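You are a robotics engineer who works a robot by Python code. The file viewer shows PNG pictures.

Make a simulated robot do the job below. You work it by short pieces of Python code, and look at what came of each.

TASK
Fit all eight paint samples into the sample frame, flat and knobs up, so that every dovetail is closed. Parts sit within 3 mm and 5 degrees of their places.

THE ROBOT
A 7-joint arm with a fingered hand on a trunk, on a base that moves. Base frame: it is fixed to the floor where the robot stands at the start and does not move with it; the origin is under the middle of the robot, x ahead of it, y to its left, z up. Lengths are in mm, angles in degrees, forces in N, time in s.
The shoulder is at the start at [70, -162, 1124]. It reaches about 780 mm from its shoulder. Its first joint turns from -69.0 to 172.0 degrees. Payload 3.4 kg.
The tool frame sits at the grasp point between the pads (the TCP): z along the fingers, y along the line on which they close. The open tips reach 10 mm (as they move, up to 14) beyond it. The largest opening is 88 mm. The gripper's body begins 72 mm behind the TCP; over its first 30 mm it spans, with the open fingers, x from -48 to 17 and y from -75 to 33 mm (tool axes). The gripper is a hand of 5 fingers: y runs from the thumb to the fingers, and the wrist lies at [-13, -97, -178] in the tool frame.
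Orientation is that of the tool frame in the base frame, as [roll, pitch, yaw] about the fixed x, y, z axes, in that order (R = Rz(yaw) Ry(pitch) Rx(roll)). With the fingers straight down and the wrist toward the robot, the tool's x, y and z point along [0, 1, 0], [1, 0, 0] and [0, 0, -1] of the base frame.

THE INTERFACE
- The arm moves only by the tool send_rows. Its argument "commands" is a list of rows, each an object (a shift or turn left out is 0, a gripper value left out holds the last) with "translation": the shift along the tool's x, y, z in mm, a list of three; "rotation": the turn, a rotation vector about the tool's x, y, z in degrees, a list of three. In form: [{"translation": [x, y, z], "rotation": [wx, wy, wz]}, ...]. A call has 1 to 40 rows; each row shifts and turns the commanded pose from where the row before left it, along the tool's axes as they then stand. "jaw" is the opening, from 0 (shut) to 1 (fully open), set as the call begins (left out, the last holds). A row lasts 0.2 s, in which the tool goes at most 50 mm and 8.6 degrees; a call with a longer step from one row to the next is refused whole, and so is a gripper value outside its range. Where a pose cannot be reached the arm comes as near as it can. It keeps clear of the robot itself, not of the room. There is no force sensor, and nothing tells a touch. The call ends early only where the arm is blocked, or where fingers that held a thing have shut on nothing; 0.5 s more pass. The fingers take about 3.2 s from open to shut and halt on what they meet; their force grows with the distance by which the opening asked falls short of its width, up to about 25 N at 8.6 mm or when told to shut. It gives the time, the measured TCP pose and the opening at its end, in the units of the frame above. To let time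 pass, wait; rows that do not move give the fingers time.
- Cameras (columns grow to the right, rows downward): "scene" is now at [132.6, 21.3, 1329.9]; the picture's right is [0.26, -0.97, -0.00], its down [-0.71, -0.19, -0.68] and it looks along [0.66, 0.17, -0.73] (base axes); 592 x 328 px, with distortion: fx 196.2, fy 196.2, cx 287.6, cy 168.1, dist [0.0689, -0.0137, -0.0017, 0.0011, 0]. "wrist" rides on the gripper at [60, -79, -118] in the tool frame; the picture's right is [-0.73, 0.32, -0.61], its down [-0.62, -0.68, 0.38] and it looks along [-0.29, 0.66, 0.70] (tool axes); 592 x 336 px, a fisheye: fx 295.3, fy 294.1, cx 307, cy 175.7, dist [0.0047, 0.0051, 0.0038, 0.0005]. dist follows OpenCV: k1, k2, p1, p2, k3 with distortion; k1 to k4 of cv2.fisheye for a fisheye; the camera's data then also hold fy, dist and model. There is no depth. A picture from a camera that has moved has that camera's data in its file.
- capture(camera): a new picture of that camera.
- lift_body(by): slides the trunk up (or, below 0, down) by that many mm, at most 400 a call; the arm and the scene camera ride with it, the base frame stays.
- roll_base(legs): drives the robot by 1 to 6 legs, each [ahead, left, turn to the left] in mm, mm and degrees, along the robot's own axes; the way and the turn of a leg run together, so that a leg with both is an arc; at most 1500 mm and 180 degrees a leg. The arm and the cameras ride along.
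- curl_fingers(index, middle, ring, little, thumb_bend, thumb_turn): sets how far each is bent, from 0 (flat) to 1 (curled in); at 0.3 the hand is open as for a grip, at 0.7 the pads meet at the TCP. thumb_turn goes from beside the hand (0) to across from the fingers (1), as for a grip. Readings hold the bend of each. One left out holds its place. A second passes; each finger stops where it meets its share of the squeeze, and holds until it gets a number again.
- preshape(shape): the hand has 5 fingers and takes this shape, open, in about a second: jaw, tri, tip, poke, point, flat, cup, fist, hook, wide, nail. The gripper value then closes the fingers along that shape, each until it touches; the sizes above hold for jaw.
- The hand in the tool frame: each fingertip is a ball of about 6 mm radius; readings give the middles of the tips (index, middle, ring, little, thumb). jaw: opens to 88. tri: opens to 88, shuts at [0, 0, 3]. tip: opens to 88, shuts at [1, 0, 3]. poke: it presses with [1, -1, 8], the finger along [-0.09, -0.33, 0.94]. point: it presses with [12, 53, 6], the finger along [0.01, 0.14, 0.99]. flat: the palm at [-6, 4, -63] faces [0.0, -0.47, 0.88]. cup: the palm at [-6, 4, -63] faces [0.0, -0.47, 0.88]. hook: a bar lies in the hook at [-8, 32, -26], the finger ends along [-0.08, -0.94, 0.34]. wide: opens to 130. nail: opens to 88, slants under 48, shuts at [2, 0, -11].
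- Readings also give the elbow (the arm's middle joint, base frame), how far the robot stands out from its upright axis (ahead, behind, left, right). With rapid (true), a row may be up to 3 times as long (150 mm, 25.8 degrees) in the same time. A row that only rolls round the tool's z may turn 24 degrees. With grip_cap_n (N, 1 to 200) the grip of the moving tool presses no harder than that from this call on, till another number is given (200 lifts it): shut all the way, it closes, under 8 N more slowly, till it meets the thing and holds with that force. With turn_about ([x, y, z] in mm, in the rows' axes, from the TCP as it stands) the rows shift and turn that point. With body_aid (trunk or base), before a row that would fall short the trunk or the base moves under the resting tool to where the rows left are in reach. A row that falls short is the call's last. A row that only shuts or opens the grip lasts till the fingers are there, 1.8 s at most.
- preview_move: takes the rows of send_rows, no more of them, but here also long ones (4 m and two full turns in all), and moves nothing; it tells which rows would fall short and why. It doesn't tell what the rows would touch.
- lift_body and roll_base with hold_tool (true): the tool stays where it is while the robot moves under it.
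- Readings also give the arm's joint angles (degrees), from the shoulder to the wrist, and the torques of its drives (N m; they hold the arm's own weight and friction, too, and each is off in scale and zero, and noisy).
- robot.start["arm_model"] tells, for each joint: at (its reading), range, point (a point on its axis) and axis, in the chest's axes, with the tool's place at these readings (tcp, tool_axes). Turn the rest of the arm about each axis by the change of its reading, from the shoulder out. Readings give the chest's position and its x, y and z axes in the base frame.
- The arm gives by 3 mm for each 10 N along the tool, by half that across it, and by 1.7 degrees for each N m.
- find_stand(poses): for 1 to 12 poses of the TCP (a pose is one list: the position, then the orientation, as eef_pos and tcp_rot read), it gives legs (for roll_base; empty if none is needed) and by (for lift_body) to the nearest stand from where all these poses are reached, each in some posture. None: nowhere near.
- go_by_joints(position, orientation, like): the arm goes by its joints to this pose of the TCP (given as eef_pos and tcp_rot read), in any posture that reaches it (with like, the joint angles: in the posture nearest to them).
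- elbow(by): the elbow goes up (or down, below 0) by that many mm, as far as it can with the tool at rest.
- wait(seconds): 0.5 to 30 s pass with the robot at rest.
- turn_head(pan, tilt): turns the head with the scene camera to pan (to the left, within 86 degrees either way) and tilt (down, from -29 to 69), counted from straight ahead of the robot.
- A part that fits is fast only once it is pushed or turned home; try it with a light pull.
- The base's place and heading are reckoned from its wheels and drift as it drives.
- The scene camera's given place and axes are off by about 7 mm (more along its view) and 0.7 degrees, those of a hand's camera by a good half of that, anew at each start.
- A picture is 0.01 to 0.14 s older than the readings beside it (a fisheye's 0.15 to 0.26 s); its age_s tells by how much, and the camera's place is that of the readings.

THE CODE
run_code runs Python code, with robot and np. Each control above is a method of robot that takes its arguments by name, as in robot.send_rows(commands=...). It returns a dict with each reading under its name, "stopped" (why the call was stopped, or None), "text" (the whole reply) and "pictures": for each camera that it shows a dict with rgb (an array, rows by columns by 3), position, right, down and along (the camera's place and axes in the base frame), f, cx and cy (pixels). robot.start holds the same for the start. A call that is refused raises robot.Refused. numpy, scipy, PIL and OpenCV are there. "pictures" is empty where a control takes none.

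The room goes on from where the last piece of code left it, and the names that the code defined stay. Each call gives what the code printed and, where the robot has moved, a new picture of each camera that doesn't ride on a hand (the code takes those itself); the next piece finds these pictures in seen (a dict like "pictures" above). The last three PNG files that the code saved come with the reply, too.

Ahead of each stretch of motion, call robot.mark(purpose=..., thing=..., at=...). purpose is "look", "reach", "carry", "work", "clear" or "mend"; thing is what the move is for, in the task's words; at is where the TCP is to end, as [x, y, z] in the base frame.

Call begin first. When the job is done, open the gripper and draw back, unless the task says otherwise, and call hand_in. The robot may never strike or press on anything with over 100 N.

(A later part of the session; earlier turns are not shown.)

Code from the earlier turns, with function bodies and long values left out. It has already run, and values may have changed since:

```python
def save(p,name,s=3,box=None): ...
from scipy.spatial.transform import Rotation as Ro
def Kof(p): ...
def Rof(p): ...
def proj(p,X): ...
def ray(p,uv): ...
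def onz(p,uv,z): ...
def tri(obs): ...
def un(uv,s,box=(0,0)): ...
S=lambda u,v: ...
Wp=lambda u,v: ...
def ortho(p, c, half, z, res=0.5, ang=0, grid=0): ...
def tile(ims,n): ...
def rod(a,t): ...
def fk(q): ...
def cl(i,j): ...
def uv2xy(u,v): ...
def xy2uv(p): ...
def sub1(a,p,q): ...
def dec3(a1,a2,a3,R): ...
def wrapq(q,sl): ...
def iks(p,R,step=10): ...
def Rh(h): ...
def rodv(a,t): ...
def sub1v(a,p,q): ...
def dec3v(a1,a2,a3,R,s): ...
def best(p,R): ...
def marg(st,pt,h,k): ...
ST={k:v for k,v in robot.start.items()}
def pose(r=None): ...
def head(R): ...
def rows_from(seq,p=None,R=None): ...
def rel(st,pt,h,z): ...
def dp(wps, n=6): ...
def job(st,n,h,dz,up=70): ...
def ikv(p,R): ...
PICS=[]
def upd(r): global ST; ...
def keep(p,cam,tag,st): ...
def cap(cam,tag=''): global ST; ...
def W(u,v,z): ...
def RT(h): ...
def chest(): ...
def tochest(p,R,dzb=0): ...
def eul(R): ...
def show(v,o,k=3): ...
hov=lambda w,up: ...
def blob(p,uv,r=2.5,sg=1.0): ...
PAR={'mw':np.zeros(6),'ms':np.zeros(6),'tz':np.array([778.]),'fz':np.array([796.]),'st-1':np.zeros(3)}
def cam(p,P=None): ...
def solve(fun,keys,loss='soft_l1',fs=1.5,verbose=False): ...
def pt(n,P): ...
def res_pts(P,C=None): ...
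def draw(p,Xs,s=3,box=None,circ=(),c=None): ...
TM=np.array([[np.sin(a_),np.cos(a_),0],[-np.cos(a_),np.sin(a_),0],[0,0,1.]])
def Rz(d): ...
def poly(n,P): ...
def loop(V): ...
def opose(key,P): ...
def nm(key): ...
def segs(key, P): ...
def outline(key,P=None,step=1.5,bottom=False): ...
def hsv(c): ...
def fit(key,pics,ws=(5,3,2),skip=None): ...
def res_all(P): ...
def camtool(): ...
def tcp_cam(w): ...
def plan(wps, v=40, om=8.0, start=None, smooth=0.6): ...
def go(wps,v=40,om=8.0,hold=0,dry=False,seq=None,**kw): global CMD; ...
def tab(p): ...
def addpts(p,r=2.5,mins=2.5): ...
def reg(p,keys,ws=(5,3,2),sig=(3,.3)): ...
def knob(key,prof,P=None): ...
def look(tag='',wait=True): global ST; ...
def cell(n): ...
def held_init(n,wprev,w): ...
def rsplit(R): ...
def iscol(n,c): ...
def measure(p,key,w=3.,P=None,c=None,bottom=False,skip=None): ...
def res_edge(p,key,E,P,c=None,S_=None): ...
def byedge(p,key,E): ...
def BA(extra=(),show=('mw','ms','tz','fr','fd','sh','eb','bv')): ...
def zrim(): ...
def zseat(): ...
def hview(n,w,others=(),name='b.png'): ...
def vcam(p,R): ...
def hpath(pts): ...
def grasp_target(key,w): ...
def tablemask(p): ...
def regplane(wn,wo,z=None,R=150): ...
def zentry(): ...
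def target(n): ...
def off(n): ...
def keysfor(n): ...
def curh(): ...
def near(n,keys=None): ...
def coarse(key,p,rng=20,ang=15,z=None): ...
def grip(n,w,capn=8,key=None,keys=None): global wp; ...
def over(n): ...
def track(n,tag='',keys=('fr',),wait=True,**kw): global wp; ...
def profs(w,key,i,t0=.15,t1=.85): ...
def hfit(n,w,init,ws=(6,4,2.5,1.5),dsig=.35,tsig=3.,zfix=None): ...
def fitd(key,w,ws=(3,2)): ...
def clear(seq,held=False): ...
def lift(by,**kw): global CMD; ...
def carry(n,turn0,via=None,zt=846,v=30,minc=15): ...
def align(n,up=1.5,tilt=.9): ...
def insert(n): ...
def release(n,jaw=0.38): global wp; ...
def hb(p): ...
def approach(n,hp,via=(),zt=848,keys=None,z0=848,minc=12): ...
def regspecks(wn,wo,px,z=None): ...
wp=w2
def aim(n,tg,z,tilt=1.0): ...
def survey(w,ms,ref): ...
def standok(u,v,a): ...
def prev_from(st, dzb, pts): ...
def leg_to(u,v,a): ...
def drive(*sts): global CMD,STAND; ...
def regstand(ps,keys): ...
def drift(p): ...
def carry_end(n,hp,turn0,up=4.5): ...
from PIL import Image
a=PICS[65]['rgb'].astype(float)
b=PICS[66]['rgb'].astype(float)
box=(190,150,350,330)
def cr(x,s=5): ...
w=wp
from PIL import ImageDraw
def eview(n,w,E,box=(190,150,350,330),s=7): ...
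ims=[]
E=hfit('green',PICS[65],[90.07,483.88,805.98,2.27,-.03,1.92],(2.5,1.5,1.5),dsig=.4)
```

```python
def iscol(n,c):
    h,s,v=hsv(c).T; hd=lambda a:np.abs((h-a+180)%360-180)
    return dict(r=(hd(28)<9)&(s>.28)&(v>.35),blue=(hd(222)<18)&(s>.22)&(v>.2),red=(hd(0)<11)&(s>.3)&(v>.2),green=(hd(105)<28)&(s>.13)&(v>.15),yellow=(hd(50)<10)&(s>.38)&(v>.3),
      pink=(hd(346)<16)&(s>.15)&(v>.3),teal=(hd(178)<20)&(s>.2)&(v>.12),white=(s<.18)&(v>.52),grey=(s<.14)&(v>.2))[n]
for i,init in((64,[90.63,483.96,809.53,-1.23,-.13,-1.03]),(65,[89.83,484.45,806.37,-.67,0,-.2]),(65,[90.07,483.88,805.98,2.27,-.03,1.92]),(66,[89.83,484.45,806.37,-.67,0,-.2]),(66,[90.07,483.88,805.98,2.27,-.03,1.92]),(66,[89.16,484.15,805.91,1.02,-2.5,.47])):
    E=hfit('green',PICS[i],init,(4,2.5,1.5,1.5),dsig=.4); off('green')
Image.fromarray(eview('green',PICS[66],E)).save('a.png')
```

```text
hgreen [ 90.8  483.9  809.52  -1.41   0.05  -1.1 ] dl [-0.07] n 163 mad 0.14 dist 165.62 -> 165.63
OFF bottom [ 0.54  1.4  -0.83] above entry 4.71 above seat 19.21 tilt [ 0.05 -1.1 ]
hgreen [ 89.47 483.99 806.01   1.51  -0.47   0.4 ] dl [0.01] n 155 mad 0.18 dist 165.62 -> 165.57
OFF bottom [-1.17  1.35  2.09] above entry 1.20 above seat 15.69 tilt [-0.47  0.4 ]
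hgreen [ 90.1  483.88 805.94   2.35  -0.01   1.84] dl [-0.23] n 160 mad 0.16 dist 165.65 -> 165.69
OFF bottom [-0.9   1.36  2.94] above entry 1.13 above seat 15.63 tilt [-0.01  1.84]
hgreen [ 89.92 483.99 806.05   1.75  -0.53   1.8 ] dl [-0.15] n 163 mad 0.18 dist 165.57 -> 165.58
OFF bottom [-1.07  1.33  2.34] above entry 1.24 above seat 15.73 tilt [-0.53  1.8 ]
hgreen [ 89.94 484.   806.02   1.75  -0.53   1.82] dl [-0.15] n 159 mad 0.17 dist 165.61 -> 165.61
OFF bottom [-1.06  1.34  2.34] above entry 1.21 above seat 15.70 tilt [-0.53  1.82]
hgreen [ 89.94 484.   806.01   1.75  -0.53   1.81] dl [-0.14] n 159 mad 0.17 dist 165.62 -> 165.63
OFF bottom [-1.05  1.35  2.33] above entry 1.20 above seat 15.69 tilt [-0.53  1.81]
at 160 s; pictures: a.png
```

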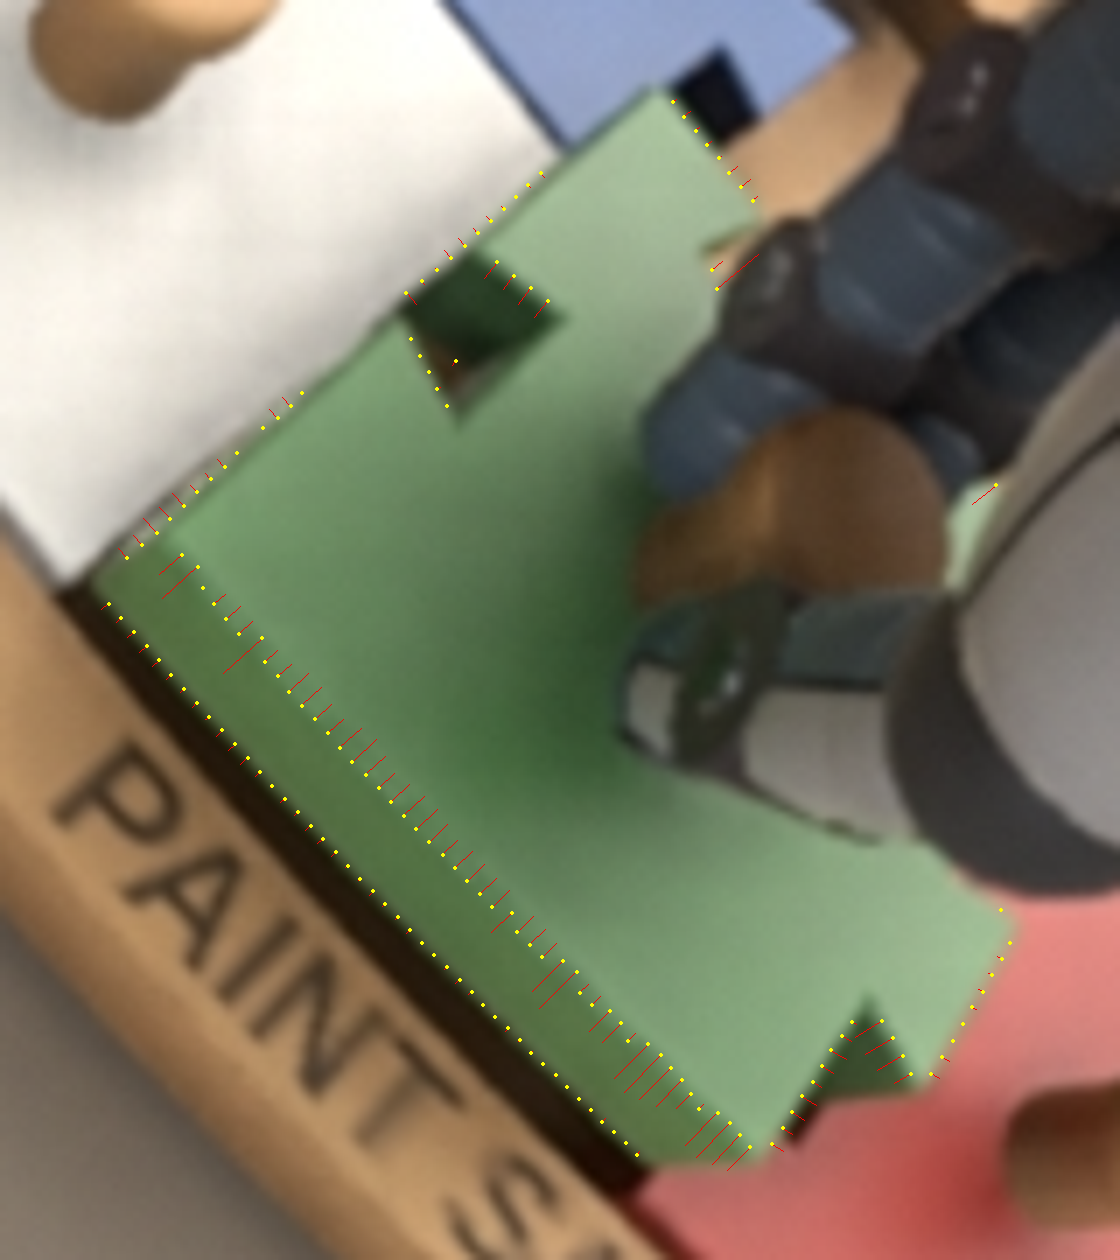

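```python
PAR['hgreen']=np.array([89.8,484.0,806.01,1.55,-.55,1.45])
e=align('green',1.8,tilt=.9)
```

```text
t 161.3 stop None pos [485.4, 60.5, 819.6] rot [179.6, 0.6, 120.3] gap 2.6 q [-21.4, 62.5, -64.6, 95.8, -59.5, -42.4, 129.7] chest [194.8, 240.5, 1393.5] base [195.5, 246.5, 32.2]
rows 3 err [2.44 0.74 0.98] [-0.12  0.03  0.08]
pic 67 tcp by cam [ 90.7  480.33 819.28] -cmd [0.79 2.07 0.67] [-0.02 -0.12  0.07] gap 2.6
reg 67 shift [-2.88 -0.23 -1.74] turn [ 0.24 -0.12 -0.05] n 579 mad 0.24
rigid [ 88.95 481.77 806.05  -0.74   0.08   0.14]
hgreen [ 88.42 481.64 805.83  -6.93  -0.64  -1.81] dl [-0.] n 168 mad 0.22 dist 165.59 -> 165.56
t 161.8 [[7.1, 6.8, 3.5], [-7.3, 7.4, 3.3], [0.6, -12.0, 2.7]] [0.67, 0.69, 1.0, 1.0, 0.66, 1.0]
OFF bottom [-1.66 -1.04 -6.35] above entry 1.02 above seat 15.51 tilt [-0.64 -1.81]
at 162 s; pictures: scene, b.png
```

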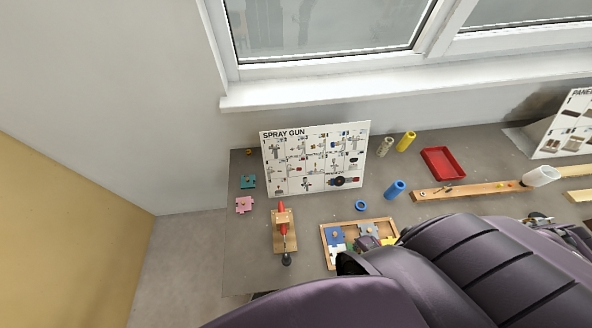

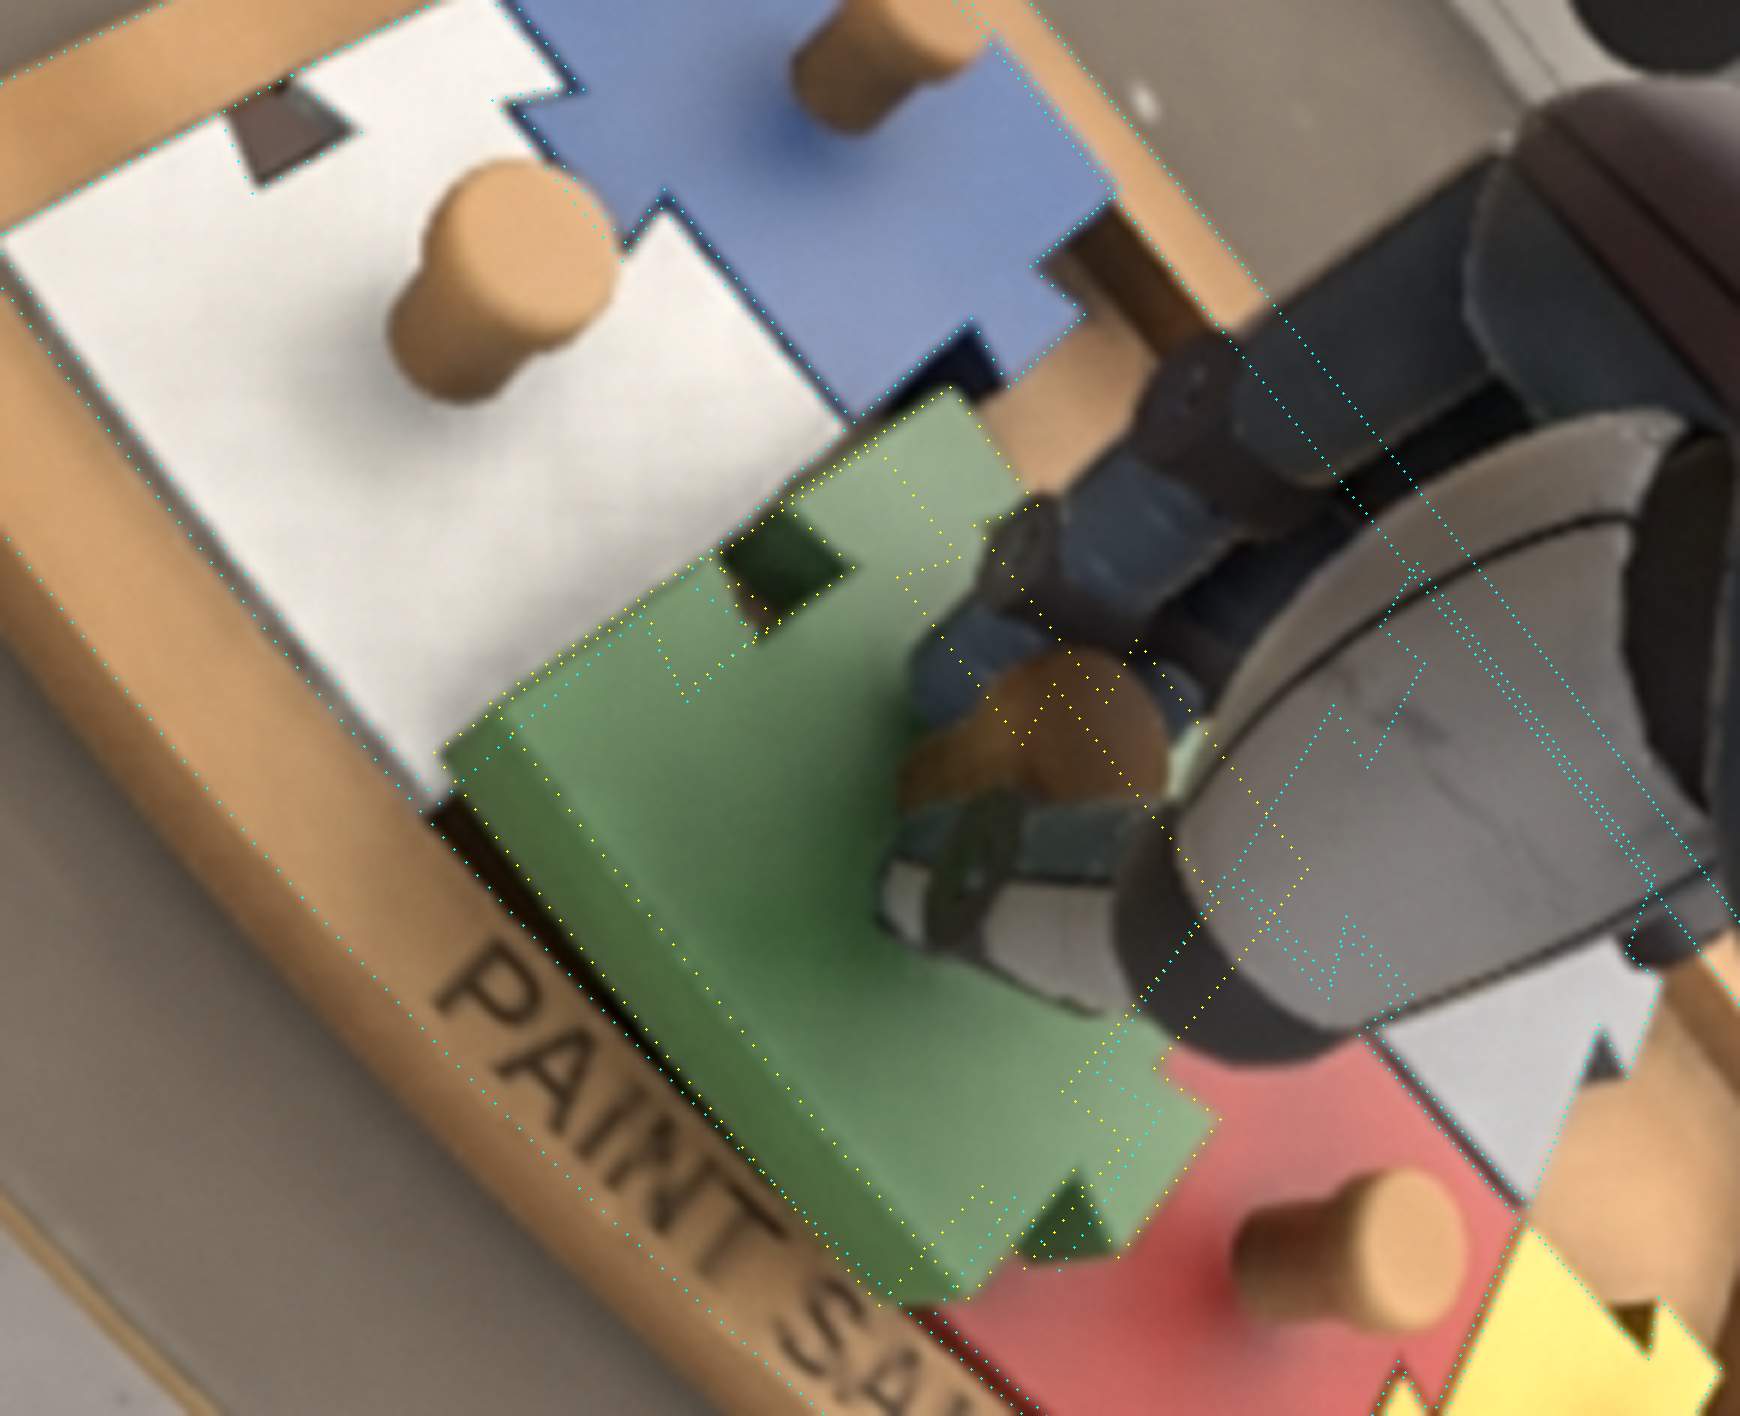

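```python
import time
for i in range(5):
    track('green','green watch',keysfor('green'),wait=False); off('green'); time.sleep(.3)
print(ST.keys())
```

```text
pic 68 tcp by cam [ 90.68 480.34 819.28] -cmd [0.78 2.08 0.67] [-0.02 -0.12  0.07] gap 2.6
reg 68 shift [-2.88 -0.24 -1.73] turn [ 0.24 -0.12 -0.05] n 576 mad 0.23
rigid [ 88.42 481.63 805.84  -6.93  -0.64  -1.81]
hgreen [ 88.41 481.61 805.86  -6.97  -0.72  -1.84] dl [-0.03] n 167 mad 0.21 dist 165.56 -> 165.53
t 161.8 [[7.1, 6.8, 3.5], [-7.3, 7.4, 3.3], [0.6, -12.0, 2.7]] [0.67, 0.69, 1.0, 1.0, 0.66, 1.0]
OFF bottom [-1.66 -1.09 -6.38] above entry 1.05 above seat 15.55 tilt [-0.72 -1.84]
pic 69 tcp by cam [ 90.67 480.35 819.28] -cmd [0.77 2.09 0.66] [-0.02 -0.12  0.07] gap 2.6
reg 69 shift [-2.92 -0.27 -1.76] turn [ 0.25 -0.13 -0.06] n 570 mad 0.25
rigid [ 88.4  481.61 805.86  -6.98  -0.71  -1.84]
hgreen [ 88.39 481.59 805.86  -6.95  -0.91  -1.75] dl [-0.04] n 167 mad 0.20 dist 165.53 -> 165.51
t 161.8 [[7.1, 6.8, 3.5], [-7.3, 7.4, 3.3], [0.6, -12.0, 2.7]] [0.67, 0.69, 1.0, 1.0, 0.66, 1.0]
OFF bottom [-1.71 -1.16 -6.36] above entry 1.05 above seat 15.54 tilt [-0.91 -1.75]
pic 70 tcp by cam [ 90.66 480.36 819.28] -cmd [0.76 2.1  0.66] [-0.02 -0.12  0.07] gap 2.6
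reg 70 shift [-2.9  -0.25 -1.77] turn [ 0.25 -0.13 -0.05] n 576 mad 0.23
rigid [ 88.39 481.61 805.85  -6.94  -0.91  -1.75]
hgreen [ 88.38 481.61 805.86  -6.93  -0.91  -1.73] dl [-0.05] n 167 mad 0.21 dist 165.51 -> 165.50
t 161.8 [[7.1, 6.8, 3.5], [-7.3, 7.4, 3.3], [0.6, -12.0, 2.7]] [0.67, 0.69, 1.0, 1.0, 0.66, 1.0]
OFF bottom [-1.72 -1.14 -6.35] above entry 1.05 above seat 15.54 tilt [-0.91 -1.73]
pic 71 tcp by cam [ 90.65 480.37 819.28] -cmd [0.75 2.1  0.66] [-0.02 -0.12  0.07] gap 2.6
reg 71 shift [-2.9  -0.25 -1.74] turn [ 0.24 -0.12 -0.06] n 578 mad 0.24
rigid [ 88.38 481.59 805.88  -6.94  -0.92  -1.73]
hgreen [ 88.38 481.59 805.9   -6.93  -0.74  -1.79] dl [-0.04] n 166 mad 0.21 dist 165.50 -> 165.49
t 161.8 [[7.1, 6.8, 3.5], [-7.3, 7.4, 3.3], [0.6, -12.0, 2.7]] [0.67, 0.69, 1.0, 1.0, 0.66, 1.0]
OFF bottom [-1.7  -1.11 -6.34] above entry 1.09 above seat 15.58 tilt [-0.74 -1.79]
pic 72 tcp by cam [ 90.64 480.38 819.28] -cmd [0.73 2.11 0.66] [-0.02 -0.12  0.07] gap 2.6
reg 72 shift [-2.88 -0.27 -1.76] turn [ 0.26 -0.12 -0.05] n 578 mad 0.24
rigid [ 88.39 481.59 805.88  -6.93  -0.73  -1.78]
hgreen [ 88.39 481.58 805.89  -6.93  -0.71  -1.76] dl [-0.04] n 167 mad 0.22 dist 165.49 -> 165.47
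t 161.8 [[7.1, 6.8, 3.5], [-7.3, 7.4, 3.3], [0.6, -12.0, 2.7]] [0.67, 0.69, 1.0, 1.0, 0.66, 1.0]
OFF bottom [-1.71 -1.11 -6.35] above entry 1.08 above seat 15.58 tilt [-0.71 -1.76]
dict_keys(['stopped', 'text', 't', 'eef_pos', 'tcp_rot', 'finger_gap', 'shape', 'bend', 'fingertips', 'joint angles', 'joint torques', 'elbow', 'trunk travel left (down, up)', 'robot x, y, heading', 'stands out', 'chest position', 'chest axes', 'head pan, tilt', 'pictures', 'arm_model', 'taken', "joints allow a turn about the tool's z of"])
at 162 s; pictures: none, as the robot has not moved
```

```python
for p in PICS[12:68]:
    if p['cam']=='wrist' and p['st']['finger_gap']<15: print(p['id'],p['tag'],p['st']['t'],np.array(p['st']['fingertips'])[[0,1,4]].tolist(),p['st']['finger_gap'])
```

```text
12 blue gripped 20.4 [[8.6, 4.7, 3.7], [-8.4, 3.6, 1.7], [-0.5, -12.5, 2.1]] 4.2
13 blue over place 25.5 [[9.0, 6.5, 3.8], [-8.5, 4.7, 3.1], [0.3, -11.8, 1.7]] 3.7
14 blue aligned 27.3 [[10.2, 4.6, 4.5], [-8.7, 3.8, 3.5], [0.3, -11.8, 1.7]] 3.9
15 blue creep 27.8 [[10.2, 4.6, 4.5], [-8.7, 3.8, 3.5], [0.3, -11.8, 1.7]] 3.9
16 blue creep 28.3 [[10.2, 4.6, 4.5], [-8.7, 3.8, 3.5], [0.3, -11.8, 1.7]] 3.9
17 blue half in 30.1 [[8.7, 5.8, 3.8], [-8.7, 3.8, 3.5], [1.3, -12.9, 2.1]] 4.4
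18  30.6 [[8.7, 5.8, 3.8], [-8.7, 3.8, 3.5], [1.3, -12.9, 2.1]] 4.4
19  31.1 [[8.7, 5.8, 3.8], [-8.7, 3.8, 3.5], [1.3, -12.9, 2.1]] 4.4
20 blue down 32.7 [[8.7, 5.8, 3.8], [-8.7, 3.8, 3.5], [0.1, -13.5, 2.9]] 2.9
24 white gripped 45.4 [[7.0, 7.1, 3.2], [-6.9, 7.7, 2.8], [0.2, -11.8, 2.2]] 7.0
25 white over place 53.1 [[7.0, 7.1, 3.2], [-6.9, 7.7, 2.8], [0.2, -11.8, 2.2]] 6.5
26 white aligned 54.4 [[7.0, 7.1, 3.2], [-6.9, 7.7, 2.8], [0.2, -11.8, 2.2]] 6.5
27 white entering 56.1 [[7.0, 7.1, 3.2], [-6.9, 7.7, 2.8], [0.2, -11.8, 2.2]] 6.5
28 white down 57.9 [[7.0, 7.1, 3.2], [-6.9, 7.7, 2.8], [0.2, -11.8, 2.2]] 6.6
31 red gripped 68.5 [[9.1, 7.1, 3.0], [-7.2, 7.0, 4.1], [0.6, -11.6, 2.9]] 3.6
32 red over place 73.0 [[9.1, 8.4, 2.9], [-7.1, 5.7, 2.8], [0.6, -12.3, 3.4]] 5.3
33 red entering 75.3 [[8.1, 6.8, 3.0], [-7.1, 5.7, 2.8], [-0.4, -12.3, 2.9]] 4.7
34 red down 77.0 [[8.1, 6.8, 3.0], [-7.1, 5.7, 2.8], [-0.4, -12.3, 2.9]] 4.3
35 red down 77.8 [[8.1, 6.8, 3.0], [-7.9, 7.8, 2.9], [-0.4, -12.3, 2.9]] 4.3
40 yellow gripped 94.4 [[7.3, 5.9, 3.1], [-7.5, 9.6, 2.8], [0.0, -12.1, 2.2]] 8.3
41 yellow over place 100.6 [[6.8, 4.4, 2.0], [-7.6, 8.3, 2.5], [-1.1, -12.4, 1.9]] 8.9
42 yellow aligned 102.4 [[6.8, 4.4, 2.0], [-7.6, 8.3, 2.5], [-1.1, -12.4, 1.9]] 8.9
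43 yellow entering 104.3 [[6.8, 4.4, 2.0], [-7.7, 8.9, 1.8], [-1.1, -12.4, 1.9]] 9.0
44 yellow down 106.1 [[6.8, 4.4, 2.0], [-7.7, 8.9, 1.8], [-1.1, -12.4, 1.9]] 9.0
49 grey gripped 118.6 [[7.2, 8.5, 3.1], [-6.9, 8.6, 2.7], [-0.1, -10.8, 4.0]] 6.4
50 grey over place 126.0 [[7.4, 7.5, 2.3], [-8.0, 8.6, 3.4], [-0.9, -11.6, 1.8]] 7.1
51 grey aligned 128.4 [[7.4, 7.5, 2.3], [-8.0, 8.6, 3.4], [-0.9, -11.6, 1.8]] 7.1
52 grey entering 130.0 [[7.4, 7.5, 2.3], [-8.0, 8.6, 3.4], [-0.9, -11.6, 1.8]] 7.1
53 grey down 131.6 [[7.4, 7.5, 2.3], [-8.0, 8.6, 3.4], [-0.9, -11.6, 1.8]] 7.1
54 grey slid 132.9 [[7.4, 7.5, 2.3], [-8.0, 8.6, 3.4], [-0.9, -11.6, 1.8]] 7.1
55 grey centred 134.1 [[7.4, 7.5, 2.3], [-7.9, 8.1, 4.1], [-0.7, -11.2, 2.6]] 5.8
56 grey centred 135.2 [[7.0, 6.9, 3.0], [-7.9, 8.1, 4.1], [-0.7, -11.2, 2.6]] 5.5
63 green gripped 151.3 [[8.1, 5.9, 4.4], [-6.3, 6.5, 2.4], [0.5, -12.3, 2.9]] 3.4
64 green over place 157.8 [[8.1, 5.9, 4.4], [-7.5, 7.0, 3.4], [0.5, -12.3, 2.9]] 3.6
65 green aligned 159.8 [[8.1, 5.9, 4.4], [-7.5, 6.9, 4.4], [0.5, -12.3, 2.9]] 3.3
66 green settle 160.3 [[8.1, 5.9, 4.4], [-7.5, 6.9, 4.4], [0.5, -12.3, 2.9]] 3.6
67 green aligned 161.8 [[7.1, 6.8, 3.5], [-7.3, 7.4, 3.3], [0.6, -12.0, 2.7]] 2.6
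at 162 s; pictures: none, as the robot has not moved
```

```python
AM=robot.start['arm_model']
def fkj(st,q=None):
    q=np.array(st['joint angles'] if q is None else q,float); R=np.eye(3); t=np.zeros(3); ax=[];pt=[]
    for i in range(7):
        a=np.array(AM['axis'][i]);p=np.array(AM['point'][i]); ax.append(R@a); pt.append(R@p+t)
        Ri=Ro.from_rotvec(a/np.linalg.norm(a)*np.radians(q[i]-AM['at'][i])).as_matrix(); t=t+R@(p-Ri@p); R=R@Ri
    C=np.array(st['chest axes'],float).T; c=np.array(st['chest position'])
    P=R@np.array(AM['tcp'])+t
    J=np.array([np.r_[TM.T@C@np.cross(a,P-p)*np.pi/180,TM.T@C@a] for a,p in zip(ax,pt)]).T
    return C@P+c, C@R@np.array(AM['tool_axes']).T, J
P_,R_,J=fkj(ST); print(P_,ST['eef_pos']); print(J.round(2))
Ji=np.linalg.pinv(J); print('dq per unit u,v,z,rx,ry,rz'); print(Ji.round(3))
def act(p):
    c=cam(p); c0=dict(PAR); k='j%d'%p['id']; c0[k]=np.zeros(6); cc=cam(p,c0)
    P0,R0=tcp_cam(p); return P0,R0
for i in (64,65,66,67,72):
    p=PICS[i]; P0,R0=tcp_cam(p); print(i,p['st']['joint angles'],p['st']['joint torques'],tab(P0-p['cmd'][0]),tab(Ro.from_matrix(R0@p['cmd'][1].T).as_rotvec(degrees=True)))
```

```text
[483.93  59.33 819.52] [485.5, 60.5, 819.6]
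[[-2.52  8.31  0.24 -7.27  1.42 -2.16 -0.54]
 [ 9.69  3.13  8.09 -0.46 -1.14 -2.61  0.06]
 [ 1.36  2.38  1.64  2.41 -0.86 -0.99  0.13]
 [ 0.97  0.24  0.9  -0.05 -0.52 -0.76 -0.12]
 [ 0.25 -0.9   0.06  1.   -0.01  0.45  0.6 ]
 [-0.    0.36 -0.43  0.03 -0.85  0.46 -0.79]]
dq per unit u,v,z,rx,ry,rz
[[-0.05  0.12 -0.06 -0.41 -0.18  0.12]
 [ 0.08  0.03  0.17 -0.4   0.13  0.17]
 [ 0.02  0.03  0.    0.12  0.15 -0.14]
 [-0.11 -0.01  0.28 -0.42 -0.49 -0.19]
 [-0.18  0.13  0.12 -1.56 -1.61 -0.8 ]
 [ 0.07  0.12 -0.1  -0.87  0.77  0.58]
 [ 0.26 -0.08 -0.1   0.91  2.15  0.08]]
64 [-20.9, 63.8, -65.0, 96.2, -60.3, -40.6, 130.3] [-0.66, 8.91, 0.37, 1.59, -0.2, -0.24, -0.08] [3.01 1.03 1.98] [-0.04 -0.02  0.23]
65 [-20.8, 63.3, -64.8, 94.8, -62.6, -39.5, 132.4] [-0.6, 9.03, 0.26, 1.4, -0.28, -0.22, -0.05] [0.95 2.71 0.96] [-0.08 -0.13  0.16]
66 [-20.8, 63.3, -64.8, 94.7, -62.6, -39.5, 132.4] [-0.92, 8.99, 0.1, 1.47, -0.23, -0.24, -0.03] [0.93 2.73 0.98] [-0.07 -0.13  0.17]
67 [-21.4, 62.5, -64.6, 95.8, -59.5, -42.5, 129.7] [-0.62, 9.16, 0.3, 1.59, -0.27, -0.27, -0.06] [0.73 2.11 0.66] [-0.02 -0.12  0.07]
72 [-21.4, 62.5, -64.6, 95.8, -59.5, -42.5, 129.7] [-0.62, 9.16, 0.3, 1.59, -0.27, -0.27, -0.06] [0.73 2.11 0.66] [-0.02 -0.12  0.07]
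at 162 s; pictures: none, as the robot has not moved
```

```python
def arc(n,ff=(0,0,0),up=3.,top=7.5,tilt=.9):
    f=TM@np.array(ff,float)
    a=aim(n,target(n),zentry()+top,tilt); b=aim(n,target(n),zentry()+up,tilt)
    seq=plan([(a[0]+f,a[1])],v=3,om=2.5); seq+=plan([(b[0]+f,b[1])],v=2,om=1,start=seq[-1])
    go(None,seq=seq)
    track(n,n+' aligned',keysfor(n)); hview(n,wp,keysfor(n)[1:]); return off(n)
e=arc('green',(-1.5,.8,-1))
```

```text
t 163.8 stop None pos [488.4, 60.3, 821.1] rot [178.5, -0.9, 126.7] gap 2.6 q [-21.1, 63.7, -64.7, 93.4, -69.0, -37.8, 135.3] chest [194.9, 240.4, 1393.5] base [195.5, 246.5, 32.2]
rows 8 err [3.29 1.24 1.65] [ 0.04 -0.03  0.13]
pic 73 tcp by cam [ 93.51 482.93 819.97] -cmd [2.28 2.83 0.52] [0.03 0.01 0.12] gap 3.1
reg 73 shift [-3.87  0.29 -1.29] turn [ 0.19 -0.15 -0.08] n 536 mad 0.24
rigid [ 90.14 484.69 806.95  -0.55  -0.09  -0.11]
hgreen [ 90.43 484.66 807.03   1.88   0.11   0.85] dl [0.02] n 166 mad 0.19 dist 165.47 -> 165.43
t 164.3 [[8.7, 5.5, 3.3], [-7.2, 7.5, 4.0], [0.1, -11.8, 3.6]] [0.69, 0.69, 1.0, 1.0, 0.66, 1.0]
OFF bottom [-0.32  2.17  2.47] above entry 2.22 above seat 16.72 tilt [0.11 0.85]
at 164 s; pictures: scene, b.png
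```

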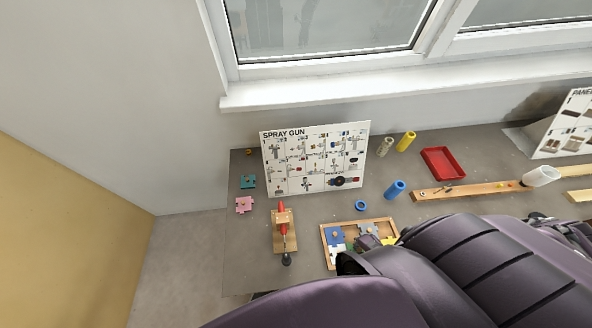

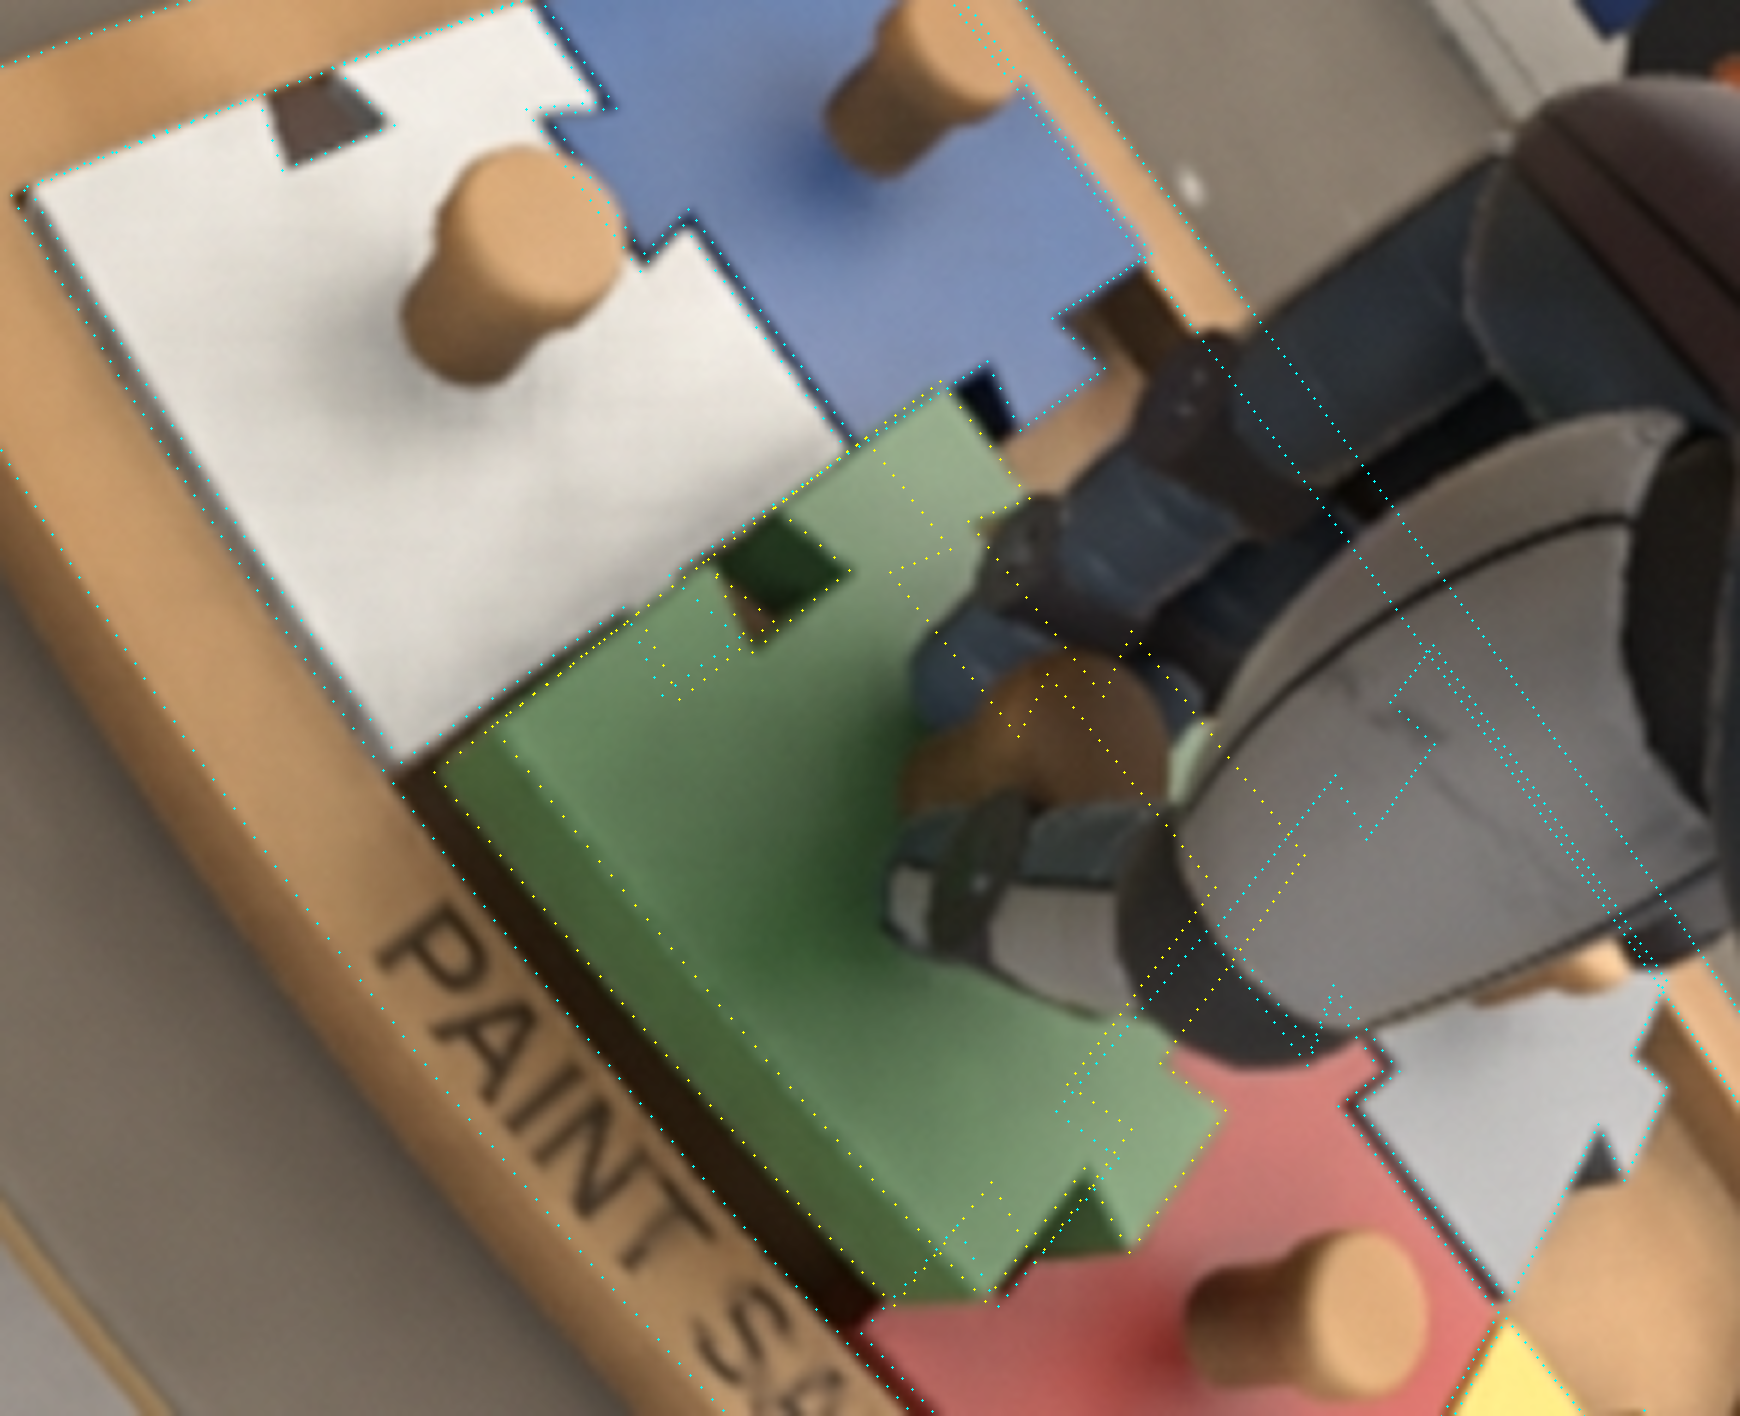

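```python
import io,contextlib
def watch(n,k=6):
    for i in range(k):
        with contextlib.redirect_stdout(io.StringIO()):
            track(n,n+' watch',keysfor(n)); e=off(n)
        print(ST['t'],e.round(2),PAR['h'+n][2].round(2),PAR['h'+n][4:].round(2),np.array(ST['fingertips'])[[0,1,4]].tolist(),ST['finger_gap'])
watch('green',6)
```

```text
164.8 [-0.05  2.29  7.14] 807.11 [0.65 1.42] [[8.7, 5.5, 3.3], [-7.2, 7.5, 4.0], [0.1, -11.8, 3.6]] 3.2
165.3 [0.07 2.66 4.79] 807.46 [0.71 0.5 ] [[8.7, 5.5, 3.3], [-7.8, 7.5, 3.1], [-0.6, -12.3, 1.5]] 5.2
165.8 [0.43 2.72 3.86] 807.52 [ 0.94 -0.22] [[8.7, 5.5, 3.3], [-7.8, 7.5, 3.1], [0.6, -12.3, 3.6]] 5.1
166.4 [0.4  2.71 3.87] 807.51 [ 0.98 -0.2 ] [[8.7, 5.5, 3.3], [-7.8, 7.5, 3.1], [0.6, -12.3, 3.6]] 5.1
166.9 [0.41 2.74 3.88] 807.53 [ 1.01 -0.25] [[8.7, 5.5, 3.3], [-7.8, 7.5, 3.1], [0.6, -12.3, 3.6]] 5.1
167.4 [0.4  2.71 3.84] 807.53 [ 0.96 -0.25] [[8.7, 5.5, 3.3], [-7.8, 7.5, 3.1], [0.6, -12.3, 3.6]] 5.1
at 167 s; pictures: scene
```

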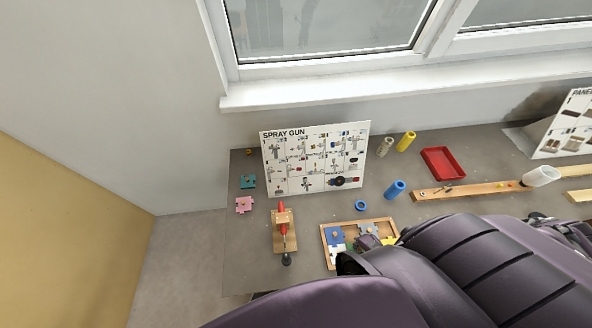

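```python
def align2(n,up=1.5,tilt=.9,ff=(0,0,0)):
    a=aim(n,target(n),zentry()+up,tilt)
    go([(a[0]+TM@np.array(ff,float),a[1])],v=2.5,om=1.5)
    track(n,n+' aligned',keysfor(n)); hview(n,wp,keysfor(n)[1:]); return off(n)
e=align2('green',1.4,.9,(.7,1.0,.4))
```

```text
t 168.3 stop None pos [487.1, 58.6, 818.8] rot [179.0, -1.3, 123.0] gap 5.1 q [-20.0, 63.4, -66.6, 93.6, -65.7, -40.0, 135.9] chest [194.8, 240.4, 1394.0] base [195.5, 246.5, 32.2]
rows 4 err [3.23 0.03 0.2 ] [ 0.09 -0.29  0.28]
pic 80 tcp by cam [ 92.6  482.18 819.22] -cmd [1.28 3.4  0.62] [0.27 0.01 0.24] gap 5.1
reg 80 shift [-2.44 -0.5  -2.1 ] turn [ 0.25 -0.13 -0.03] n 540 mad 0.23
rigid [ 91.36 483.38 806.03  -0.44   0.43   0.01]
hgreen [ 91.41 483.36 806.    -0.67   0.44  -0.23] dl [-0.09] n 162 mad 0.15 dist 165.34 -> 165.36
t 168.8 [[8.7, 5.5, 3.3], [-7.8, 7.5, 3.1], [0.6, -12.3, 3.6]] [0.68, 0.69, 1.0, 1.0, 0.65, 1.0]
OFF bottom [ 0.93  0.95 -0.08] above entry 1.19 above seat 15.68 tilt [ 0.44 -0.23]
at 169 s; pictures: scene, b.png
```

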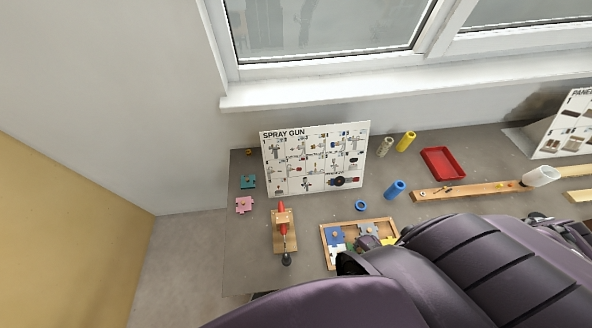

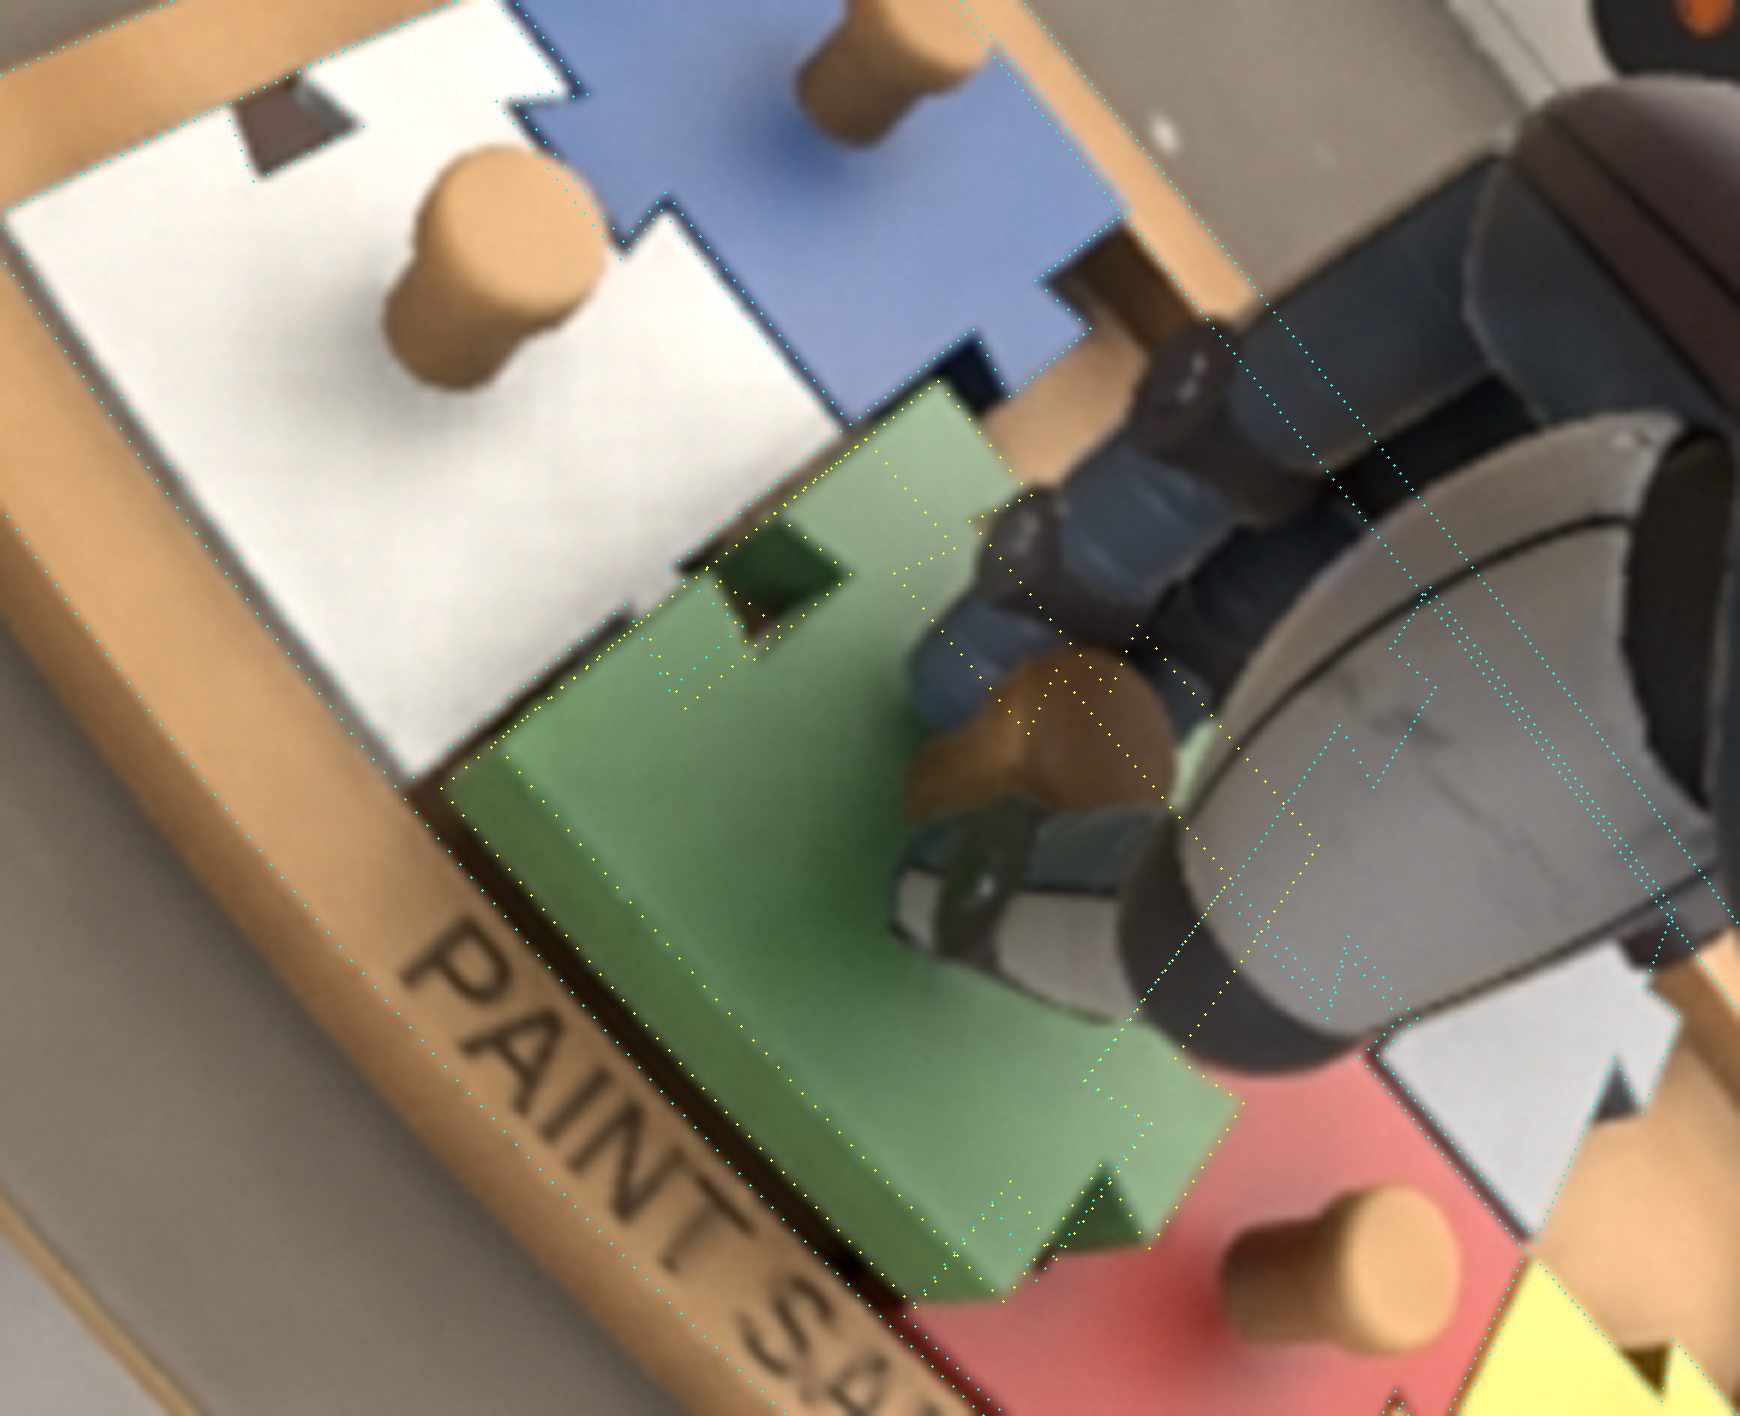

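```python
ok=insert('green'); print(ok)
```

```text
t 170.3 stop None pos [486.3, 59.4, 811.8] rot [178.9, -1.3, 123.1] gap 5.1 q [-19.8, 61.9, -66.6, 91.7, -66.7, -39.5, 136.5] chest [194.9, 240.5, 1394.0] base [195.5, 246.5, 32.2]
rows 6 err [3.62 0.24 0.88] [ 0.14 -0.37  0.3 ]
pic 81 tcp by cam [ 90.   480.31 811.02] -cmd [-0.39  2.49  0.1 ] [0.34 0.03 0.31] gap 5.1
reg 81 shift [-1.32  0.01 -0.91] turn [ 0.16 -0.03 -0.08] n 575 mad 0.18
rigid [ 89.78 481.78 798.77  -0.56   0.41  -0.12]
hgreen [ 89.   482.26 798.92  -0.54   1.42  -2.4 ] dl [-0.07] n 155 mad 0.30 dist 165.36 -> 165.37
t 170.8 [[8.7, 5.5, 3.3], [-7.8, 7.5, 3.1], [0.6, -12.3, 3.6]] [0.68, 0.69, 1.0, 1.0, 0.65, 1.0]
OFF bottom [-0.93  0.1   0.04] above entry -5.89 above seat 8.60 tilt [ 1.42 -2.4 ]
NOT IN
False
at 171 s; pictures: scene, b.png
```

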